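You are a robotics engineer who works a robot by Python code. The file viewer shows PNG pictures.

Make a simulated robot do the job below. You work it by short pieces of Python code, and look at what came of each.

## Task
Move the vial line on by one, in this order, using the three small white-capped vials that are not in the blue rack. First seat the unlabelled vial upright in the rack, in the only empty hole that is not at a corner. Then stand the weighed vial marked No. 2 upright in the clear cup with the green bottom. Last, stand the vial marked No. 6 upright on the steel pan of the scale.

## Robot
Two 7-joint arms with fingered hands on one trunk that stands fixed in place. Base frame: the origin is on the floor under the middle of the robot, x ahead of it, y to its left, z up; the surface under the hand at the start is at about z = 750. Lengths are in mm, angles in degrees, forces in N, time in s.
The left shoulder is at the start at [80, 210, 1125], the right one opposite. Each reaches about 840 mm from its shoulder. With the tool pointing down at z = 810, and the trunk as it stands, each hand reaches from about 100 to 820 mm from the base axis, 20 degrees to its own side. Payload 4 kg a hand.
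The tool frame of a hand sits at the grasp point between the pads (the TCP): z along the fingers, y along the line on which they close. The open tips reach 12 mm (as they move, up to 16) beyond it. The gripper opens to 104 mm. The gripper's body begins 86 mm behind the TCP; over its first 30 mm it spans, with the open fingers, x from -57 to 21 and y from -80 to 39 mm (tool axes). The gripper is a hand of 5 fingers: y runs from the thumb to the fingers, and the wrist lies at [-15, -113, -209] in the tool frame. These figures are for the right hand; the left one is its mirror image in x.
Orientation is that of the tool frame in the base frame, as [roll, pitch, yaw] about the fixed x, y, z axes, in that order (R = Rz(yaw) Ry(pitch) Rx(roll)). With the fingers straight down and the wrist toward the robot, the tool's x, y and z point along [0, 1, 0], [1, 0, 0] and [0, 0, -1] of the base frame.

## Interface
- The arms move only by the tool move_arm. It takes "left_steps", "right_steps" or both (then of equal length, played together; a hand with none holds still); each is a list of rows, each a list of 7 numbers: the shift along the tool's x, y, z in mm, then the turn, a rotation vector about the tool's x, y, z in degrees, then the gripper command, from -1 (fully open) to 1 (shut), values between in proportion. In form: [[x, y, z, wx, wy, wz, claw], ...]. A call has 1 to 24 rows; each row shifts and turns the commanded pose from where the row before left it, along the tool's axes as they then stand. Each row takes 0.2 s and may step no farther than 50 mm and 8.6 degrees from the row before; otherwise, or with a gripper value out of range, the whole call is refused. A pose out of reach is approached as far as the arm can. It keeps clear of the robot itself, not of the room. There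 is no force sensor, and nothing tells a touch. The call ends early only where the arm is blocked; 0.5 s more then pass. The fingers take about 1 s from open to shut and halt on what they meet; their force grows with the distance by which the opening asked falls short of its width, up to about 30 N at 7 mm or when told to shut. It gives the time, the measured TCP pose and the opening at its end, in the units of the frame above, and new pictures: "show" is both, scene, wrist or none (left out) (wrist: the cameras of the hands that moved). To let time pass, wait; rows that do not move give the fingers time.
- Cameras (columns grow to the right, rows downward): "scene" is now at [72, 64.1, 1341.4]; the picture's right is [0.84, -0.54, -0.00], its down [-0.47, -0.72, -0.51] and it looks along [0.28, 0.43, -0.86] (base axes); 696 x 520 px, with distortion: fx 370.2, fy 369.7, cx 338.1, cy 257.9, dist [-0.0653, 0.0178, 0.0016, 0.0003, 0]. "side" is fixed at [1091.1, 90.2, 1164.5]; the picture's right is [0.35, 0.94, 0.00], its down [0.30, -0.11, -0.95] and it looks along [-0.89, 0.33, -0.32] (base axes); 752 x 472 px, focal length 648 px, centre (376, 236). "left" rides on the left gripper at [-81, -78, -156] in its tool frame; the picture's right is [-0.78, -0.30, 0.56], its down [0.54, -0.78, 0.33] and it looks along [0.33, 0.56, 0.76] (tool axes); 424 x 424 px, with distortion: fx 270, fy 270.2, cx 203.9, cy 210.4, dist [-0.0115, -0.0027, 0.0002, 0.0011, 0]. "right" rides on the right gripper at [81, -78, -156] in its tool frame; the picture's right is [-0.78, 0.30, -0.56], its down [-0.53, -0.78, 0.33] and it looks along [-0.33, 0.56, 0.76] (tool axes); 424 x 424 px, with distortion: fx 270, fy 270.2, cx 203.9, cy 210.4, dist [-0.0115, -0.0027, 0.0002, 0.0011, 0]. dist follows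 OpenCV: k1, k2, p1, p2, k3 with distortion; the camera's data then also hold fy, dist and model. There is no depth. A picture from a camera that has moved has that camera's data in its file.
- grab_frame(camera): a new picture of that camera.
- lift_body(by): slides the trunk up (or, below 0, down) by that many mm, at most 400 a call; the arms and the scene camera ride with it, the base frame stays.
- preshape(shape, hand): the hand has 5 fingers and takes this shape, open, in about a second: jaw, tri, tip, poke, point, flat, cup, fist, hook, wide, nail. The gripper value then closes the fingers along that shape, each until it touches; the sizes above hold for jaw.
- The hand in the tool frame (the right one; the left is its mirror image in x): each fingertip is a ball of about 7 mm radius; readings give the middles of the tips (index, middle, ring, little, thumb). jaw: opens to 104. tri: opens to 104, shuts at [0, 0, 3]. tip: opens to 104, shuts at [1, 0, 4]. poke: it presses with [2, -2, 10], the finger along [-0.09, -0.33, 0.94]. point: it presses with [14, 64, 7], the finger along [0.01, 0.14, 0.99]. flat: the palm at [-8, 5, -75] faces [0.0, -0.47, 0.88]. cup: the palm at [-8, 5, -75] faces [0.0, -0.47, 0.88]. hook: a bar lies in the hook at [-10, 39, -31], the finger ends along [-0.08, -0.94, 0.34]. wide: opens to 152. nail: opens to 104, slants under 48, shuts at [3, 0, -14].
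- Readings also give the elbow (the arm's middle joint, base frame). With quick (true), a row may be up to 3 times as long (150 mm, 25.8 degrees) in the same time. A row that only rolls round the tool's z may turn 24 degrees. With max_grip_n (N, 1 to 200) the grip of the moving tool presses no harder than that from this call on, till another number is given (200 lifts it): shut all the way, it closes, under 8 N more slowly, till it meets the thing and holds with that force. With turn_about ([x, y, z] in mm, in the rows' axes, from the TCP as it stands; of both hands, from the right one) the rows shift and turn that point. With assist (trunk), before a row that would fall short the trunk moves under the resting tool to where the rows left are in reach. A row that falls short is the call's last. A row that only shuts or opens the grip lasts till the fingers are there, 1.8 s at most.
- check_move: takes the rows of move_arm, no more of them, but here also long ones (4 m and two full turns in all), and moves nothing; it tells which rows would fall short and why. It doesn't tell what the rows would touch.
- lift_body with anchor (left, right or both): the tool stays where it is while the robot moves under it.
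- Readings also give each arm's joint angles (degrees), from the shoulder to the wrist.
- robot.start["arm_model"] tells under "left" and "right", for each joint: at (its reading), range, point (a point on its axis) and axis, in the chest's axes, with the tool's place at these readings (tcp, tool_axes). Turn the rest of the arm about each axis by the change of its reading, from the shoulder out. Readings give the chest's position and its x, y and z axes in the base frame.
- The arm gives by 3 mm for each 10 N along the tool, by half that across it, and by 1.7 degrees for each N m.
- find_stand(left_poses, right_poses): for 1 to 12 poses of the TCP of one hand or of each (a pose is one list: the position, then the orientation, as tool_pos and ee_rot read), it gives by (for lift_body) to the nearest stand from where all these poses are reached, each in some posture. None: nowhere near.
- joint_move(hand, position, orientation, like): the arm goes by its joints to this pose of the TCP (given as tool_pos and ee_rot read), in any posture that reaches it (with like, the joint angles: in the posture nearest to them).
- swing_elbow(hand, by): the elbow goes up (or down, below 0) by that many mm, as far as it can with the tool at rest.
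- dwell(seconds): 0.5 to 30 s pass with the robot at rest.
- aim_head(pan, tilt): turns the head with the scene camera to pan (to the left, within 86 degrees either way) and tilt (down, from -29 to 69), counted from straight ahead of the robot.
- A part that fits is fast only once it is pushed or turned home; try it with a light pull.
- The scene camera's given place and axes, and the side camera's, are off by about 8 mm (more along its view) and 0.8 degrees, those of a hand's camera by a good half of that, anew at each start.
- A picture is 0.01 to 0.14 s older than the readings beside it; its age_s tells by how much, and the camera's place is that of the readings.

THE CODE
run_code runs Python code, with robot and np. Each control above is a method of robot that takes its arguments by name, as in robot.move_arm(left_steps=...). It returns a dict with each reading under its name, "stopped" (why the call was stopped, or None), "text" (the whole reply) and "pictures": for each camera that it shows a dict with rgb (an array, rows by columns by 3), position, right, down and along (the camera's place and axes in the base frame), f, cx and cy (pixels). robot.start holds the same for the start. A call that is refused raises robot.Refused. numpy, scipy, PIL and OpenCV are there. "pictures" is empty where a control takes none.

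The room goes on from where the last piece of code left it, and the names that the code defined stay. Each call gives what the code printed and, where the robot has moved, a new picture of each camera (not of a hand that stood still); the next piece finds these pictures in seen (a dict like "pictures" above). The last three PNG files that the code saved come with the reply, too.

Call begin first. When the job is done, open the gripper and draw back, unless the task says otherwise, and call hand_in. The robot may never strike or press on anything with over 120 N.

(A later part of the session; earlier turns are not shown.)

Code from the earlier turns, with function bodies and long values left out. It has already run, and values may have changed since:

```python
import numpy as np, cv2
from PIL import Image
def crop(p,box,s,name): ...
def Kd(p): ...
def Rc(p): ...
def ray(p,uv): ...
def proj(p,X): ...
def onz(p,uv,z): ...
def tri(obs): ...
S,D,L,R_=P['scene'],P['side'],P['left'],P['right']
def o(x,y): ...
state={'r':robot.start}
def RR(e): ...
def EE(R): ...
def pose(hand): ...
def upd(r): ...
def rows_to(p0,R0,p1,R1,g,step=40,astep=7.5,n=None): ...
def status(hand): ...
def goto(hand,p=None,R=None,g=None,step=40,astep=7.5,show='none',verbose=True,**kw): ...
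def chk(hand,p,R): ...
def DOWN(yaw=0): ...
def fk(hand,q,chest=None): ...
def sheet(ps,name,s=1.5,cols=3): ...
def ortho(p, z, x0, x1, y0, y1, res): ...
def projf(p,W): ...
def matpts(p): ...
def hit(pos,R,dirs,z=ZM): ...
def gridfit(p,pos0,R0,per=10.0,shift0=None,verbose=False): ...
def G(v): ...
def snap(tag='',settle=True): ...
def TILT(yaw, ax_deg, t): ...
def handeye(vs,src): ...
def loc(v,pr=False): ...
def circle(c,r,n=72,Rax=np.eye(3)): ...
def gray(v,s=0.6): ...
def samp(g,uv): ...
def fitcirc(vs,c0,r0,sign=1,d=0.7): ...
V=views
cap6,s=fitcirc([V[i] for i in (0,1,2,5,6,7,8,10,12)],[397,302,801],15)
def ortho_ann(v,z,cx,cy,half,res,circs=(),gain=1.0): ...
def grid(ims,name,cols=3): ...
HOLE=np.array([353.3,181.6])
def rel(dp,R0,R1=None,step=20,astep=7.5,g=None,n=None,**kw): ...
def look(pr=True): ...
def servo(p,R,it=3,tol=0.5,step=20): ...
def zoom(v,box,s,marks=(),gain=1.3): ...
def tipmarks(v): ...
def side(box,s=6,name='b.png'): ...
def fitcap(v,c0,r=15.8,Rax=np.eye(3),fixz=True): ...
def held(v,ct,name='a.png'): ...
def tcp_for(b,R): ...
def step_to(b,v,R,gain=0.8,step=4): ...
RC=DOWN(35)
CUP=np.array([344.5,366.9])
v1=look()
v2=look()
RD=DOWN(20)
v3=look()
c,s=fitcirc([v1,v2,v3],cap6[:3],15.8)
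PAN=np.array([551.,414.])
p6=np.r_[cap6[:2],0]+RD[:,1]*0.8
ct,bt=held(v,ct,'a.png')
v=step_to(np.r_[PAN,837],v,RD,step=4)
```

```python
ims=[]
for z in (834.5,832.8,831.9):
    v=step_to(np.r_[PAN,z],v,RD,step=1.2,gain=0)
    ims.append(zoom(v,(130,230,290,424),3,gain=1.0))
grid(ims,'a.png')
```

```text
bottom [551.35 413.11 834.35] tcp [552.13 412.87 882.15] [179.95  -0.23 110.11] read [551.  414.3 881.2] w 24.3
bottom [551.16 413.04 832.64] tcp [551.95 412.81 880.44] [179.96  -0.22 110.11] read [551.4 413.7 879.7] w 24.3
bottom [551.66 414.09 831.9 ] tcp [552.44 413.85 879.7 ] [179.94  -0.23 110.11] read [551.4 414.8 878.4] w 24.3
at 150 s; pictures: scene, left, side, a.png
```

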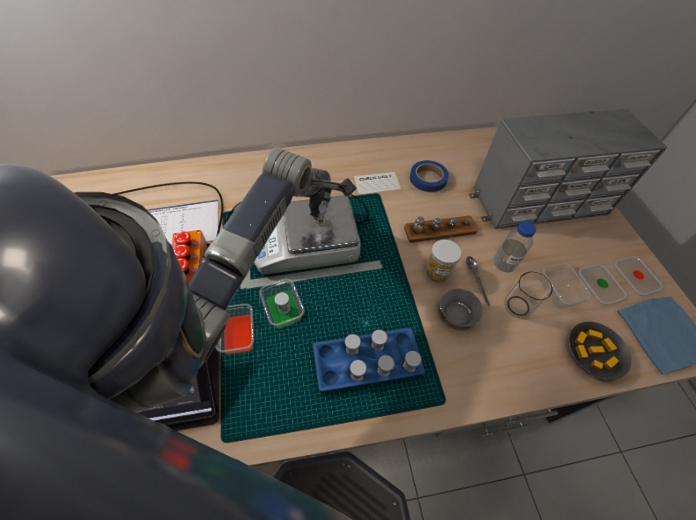

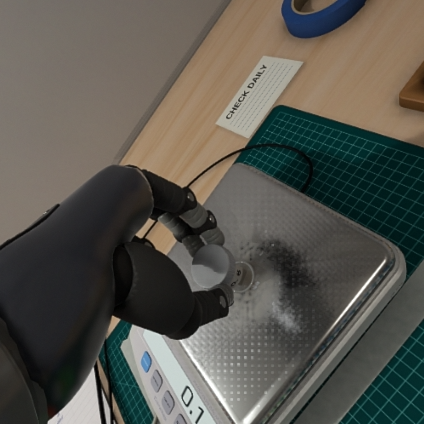

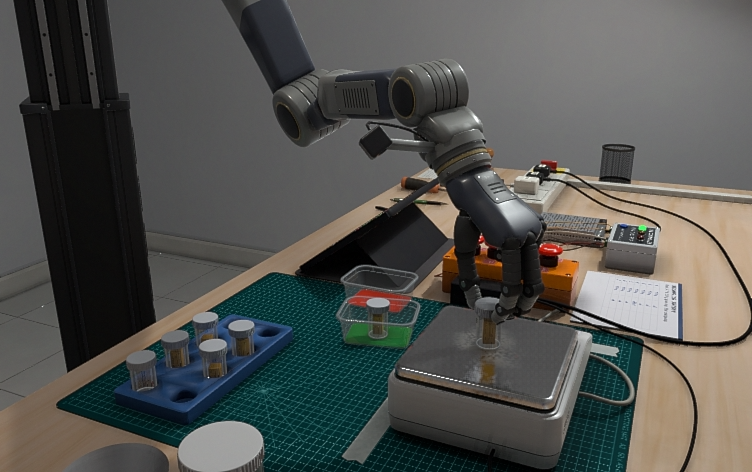

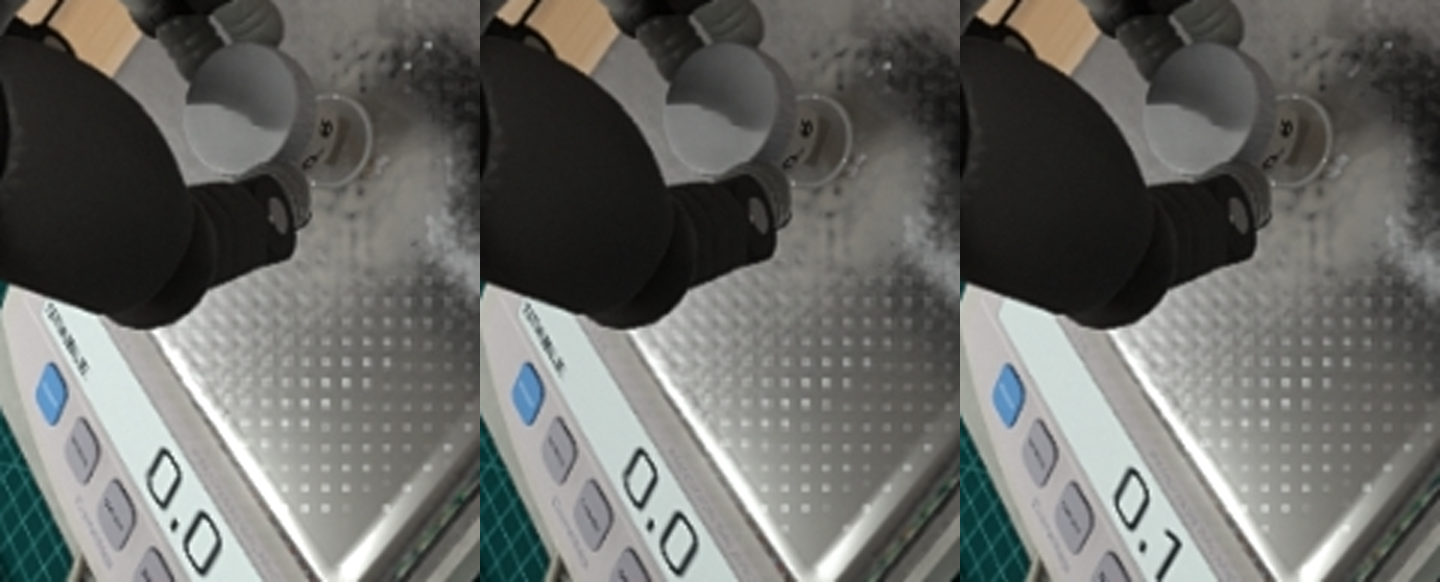

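```python
r=rel([0,0,-0.4],RD)
v=look(); ims=[zoom(v,(130,230,290,424),3,gain=1.0)]
r=rel([0,0,0],RD,g=0.1)
v=look(); print(state['r']['left_gripper_width']); ims.append(zoom(v,(130,230,290,424),3,gain=1.0))
assert state['r']['left_gripper_width']>40
r=rel([0,0,24],v['gRt'],step=6)
w1=look(); ims.append(zoom(w1,(130,230,290,424),3,gain=1.0))
r=rel([0,0,60],v['gRt'],step=20)
w2=look()
goto('left',[400,370,960],DOWN(10),step=30)
w3=look()
goto('left',[370,330,950],DOWN(-35),step=30)
w4=look()
grid(ims,'a.png')
sheet([w3,w4],'b.png',2.2,2)
```

```text
grid score 1.07 tcp vis [552.04 414.27 879.33] [179.9   -0.23 110.11] read [551.  415.2 878. ] camread [551.53 415.47 878.7 ]
grid score 1.08 tcp vis [552.16 413.79 879.24] [179.95  -0.23 110.11] read [551.1 414.7 877.9] camread [551.73 415.03 878.54]
46.1
grid score 1.11 tcp vis [552.47 414.13 903.29] [179.95  -0.22 110.11] read [550.8 413.8 903.9] camread [552.97 415.15 902.47]
grid score 1.13 tcp vis [552.88 414.62 963.33] [179.95  -0.2  110.09] read [553.6 414.4 962.9] camread [553.34 415.25 962.76]
t 157.3 left [399.2, 367.6, 960.6] [180.0, 0.2, 100.0] w 45.9 q [79.3, 5.7, -44.1, 115.4, 18.5, -84.8, -19.9] elb [71.3, 227.1, 1004.9] chest z 1305.2
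grid score 1.17 tcp vis [398.76 367.47 961.05] [179.96   0.2  100.02] read [399.1 367.3 960.8] camread [398.89 367.54 960.6 ]
t 159.7 left [368.3, 332.0, 948.1] [-180.0, -0.3, 54.8] w 45.9 q [86.0, 11.5, -46.4, 108.4, 44.6, -99.9, -60.0] elb [68.0, 256.6, 1007.8] chest z 1304.9
grid score 1.16 tcp vis [369.32 331.39 948.49] [179.98  -0.26  55.01] read [368.2 332.1 948.2] camread [369.54 330.78 948.08]
at 160 s; pictures: scene, left, side, a.png, b.png
```

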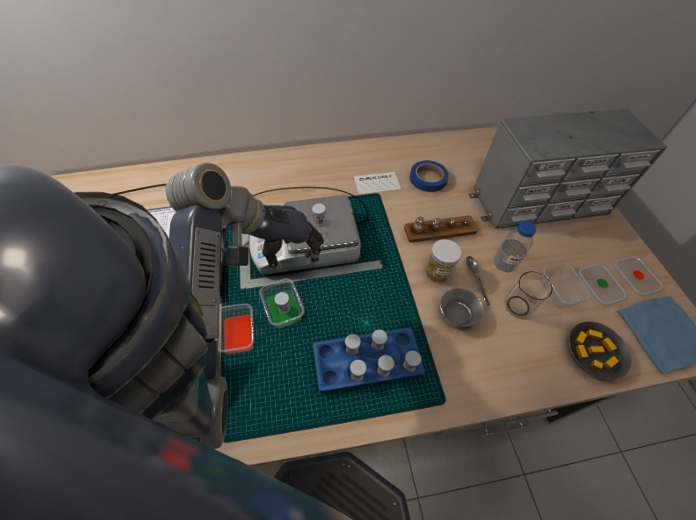

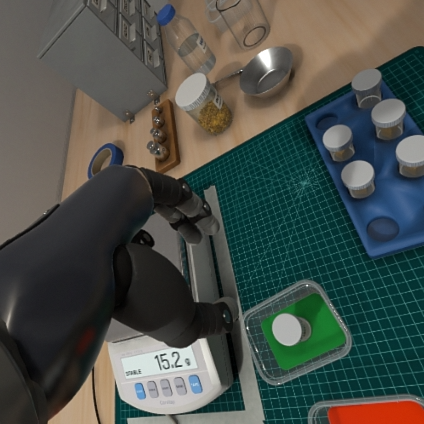

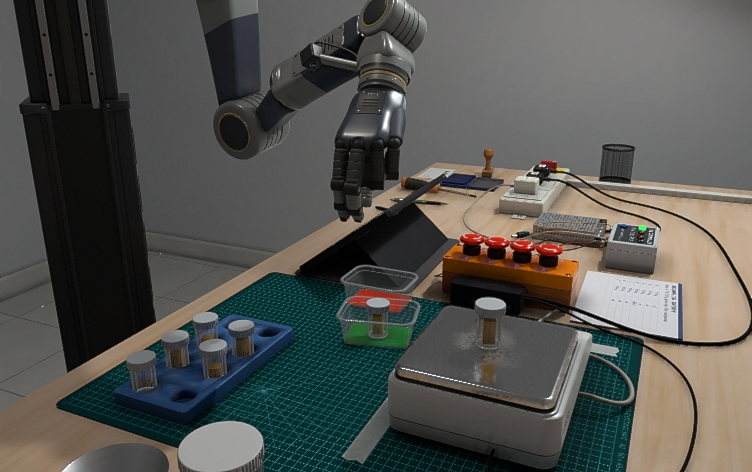

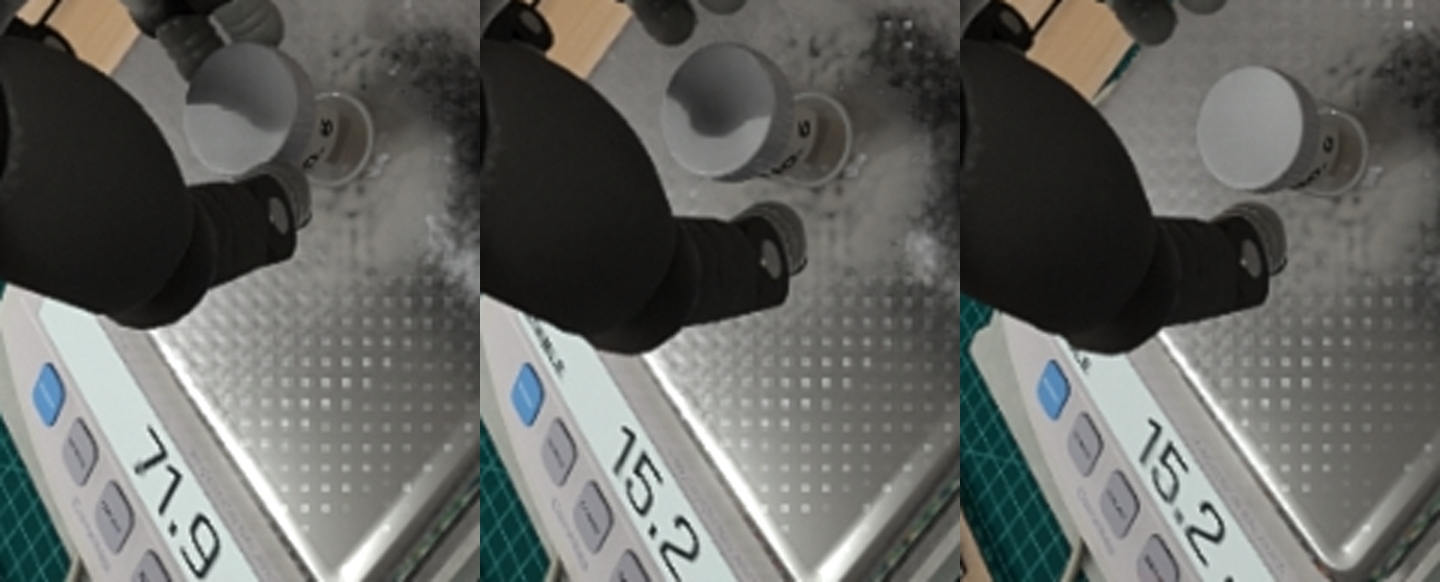

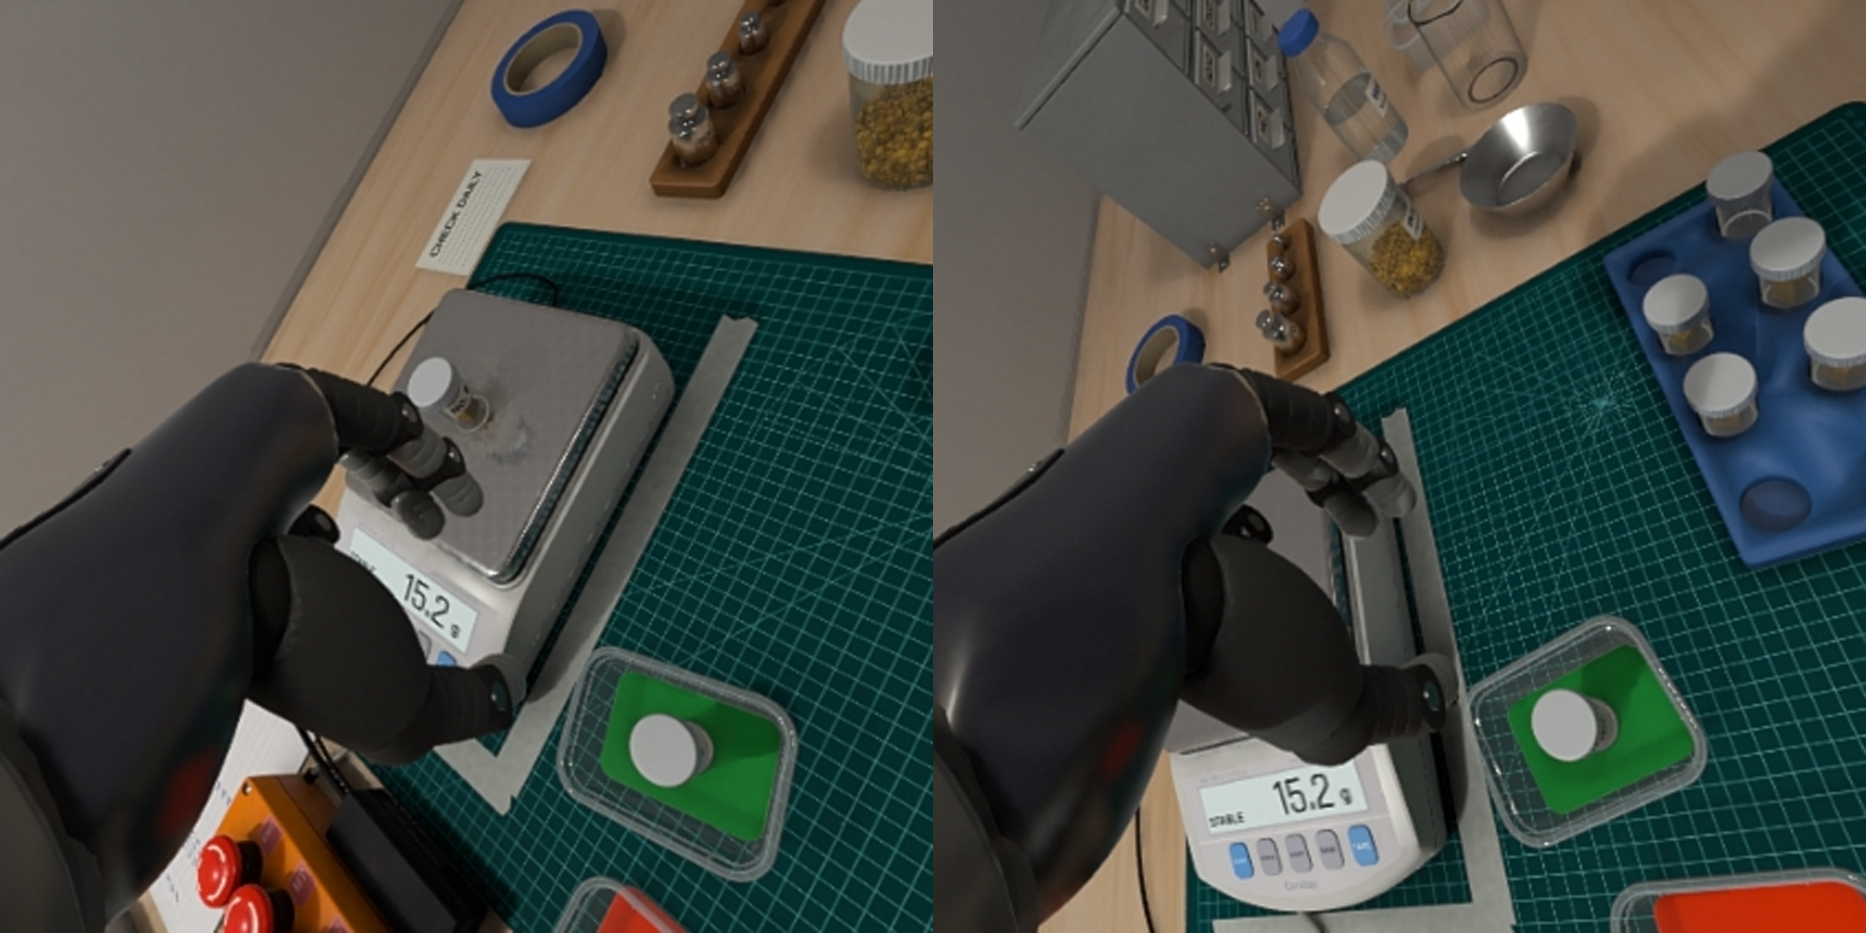

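```python
goto('left',[320,420,1040],DOWN(0),step=30,g=-1.0)
upd(robot.dwell(seconds=2))
print('No2',fitcirc([w3,w4],np.r_[CUP,803.6],15.8))
print('No6',fitcirc([w1,w2,w3],np.r_[PAN,881.6],15.8))
print('rack',fitcirc([w4,V[-1]],np.r_[HOLE,806],15.8)[0] if False else fitcap(w4,np.r_[HOLE,805.8]))
p=robot.grab_frame(camera='side')['pictures']['side']
d=np.abs(cv2.GaussianBlur(p['rgb'].astype(np.float32),(0,0),1)-cv2.GaussianBlur(D['rgb'].astype(np.float32),(0,0),1))
Image.fromarray(cv2.resize(np.clip(d*4,0,255).astype(np.uint8),None,fx=2,fy=2)).save('a.png')
Image.fromarray(zoom(p,(100,250,600,472),3,gain=1.1)).save('b.png')
```

```text
t 161.6 left [319.7, 420.4, 1039.9] [179.9, 0.2, 90.2] w 95.5 q [90.6, 20.6, -33.5, 120.8, 43.9, -107.4, -31.2] elb [66.0, 297.9, 1016.0] chest z 1304.1
No2 (array([345.12, 365.44, 803.71,  15.9 ]), np.float64(0.7764358520507812))
No6 (array([550.85, 414.51, 881.53,  15.62]), np.float64(0.4773695468902588))
rack (array([353.05, 181.33, 805.8 ]), np.float64(0.6792730689048767))
at 165 s; pictures: scene, left, side, a.png, b.png
```

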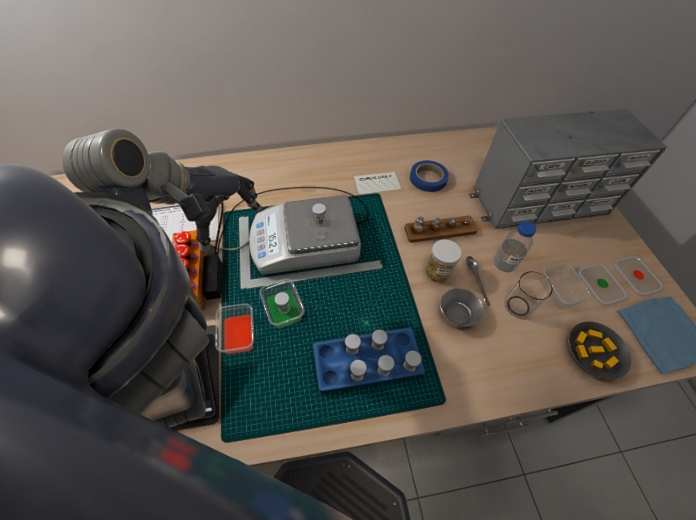

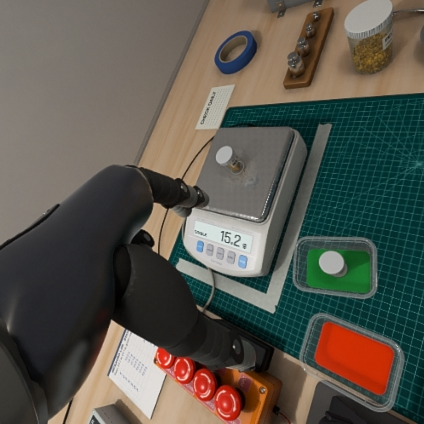

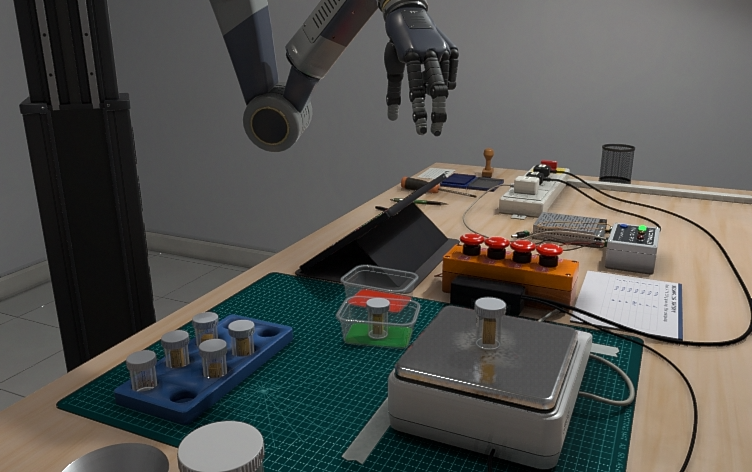

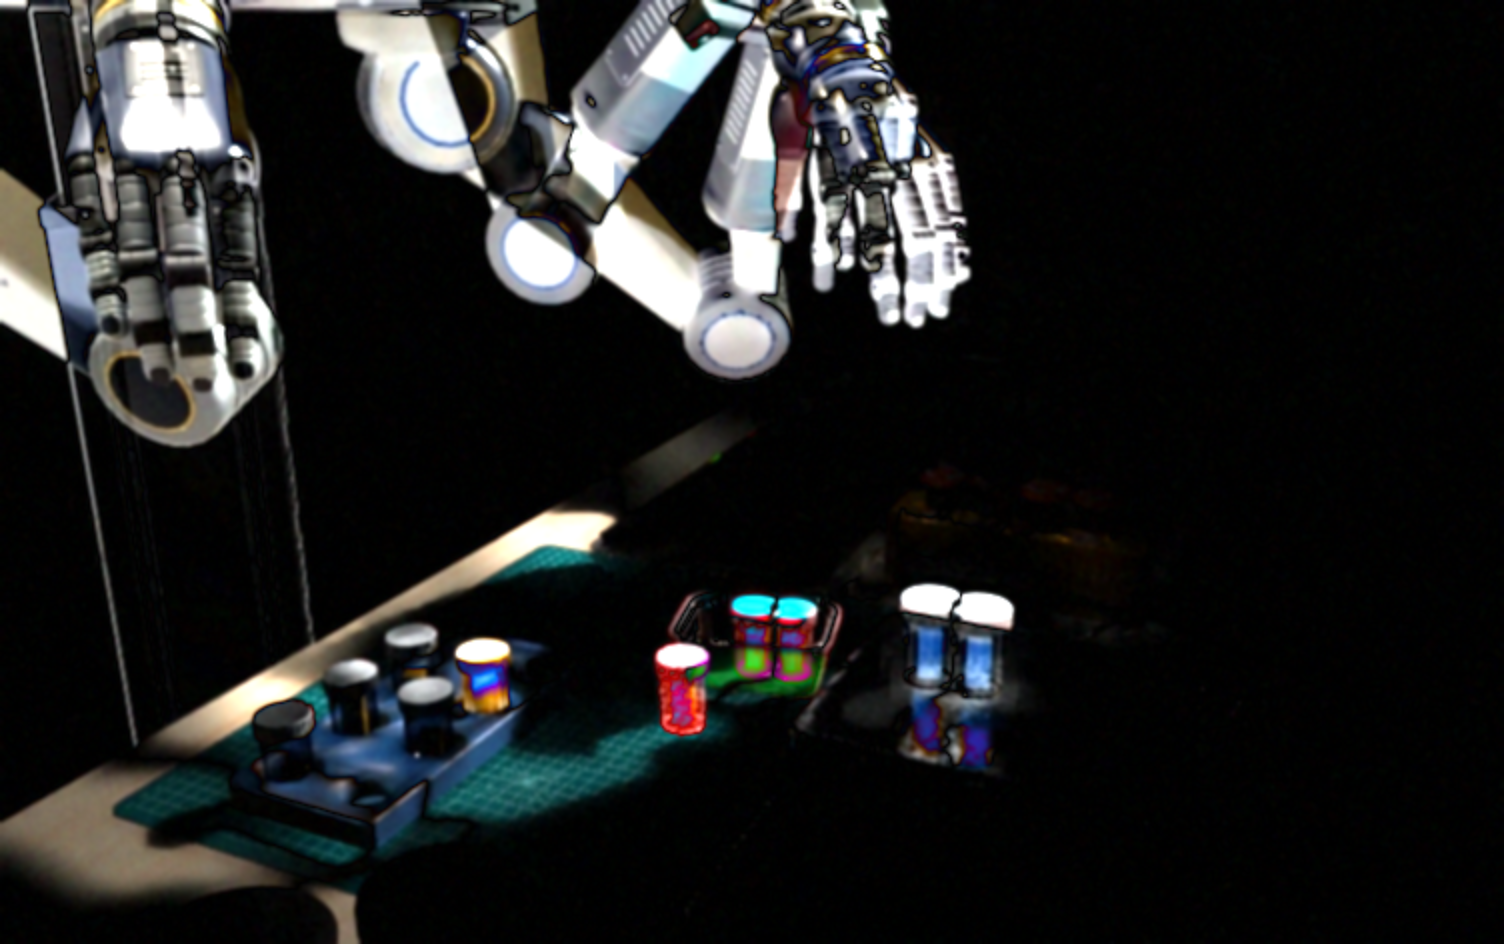

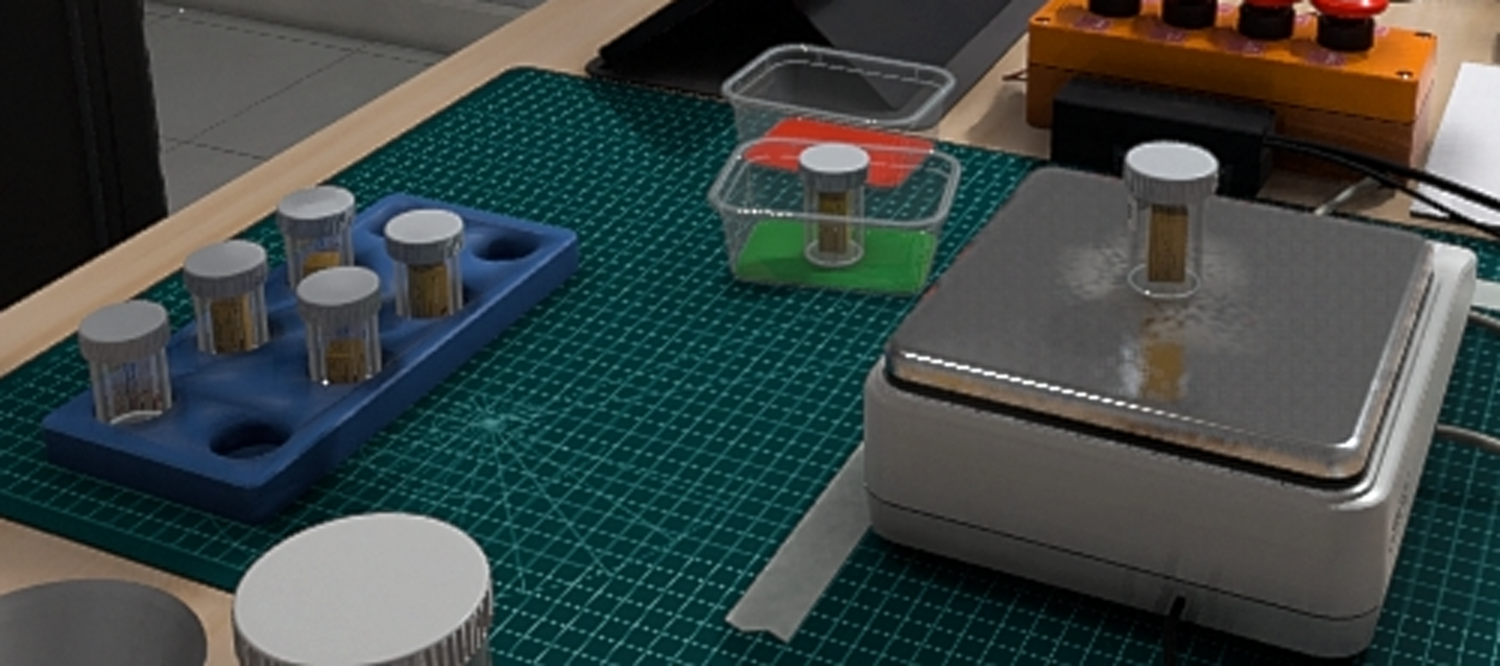

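Request:
hand_in()

```text
Handed in.
```

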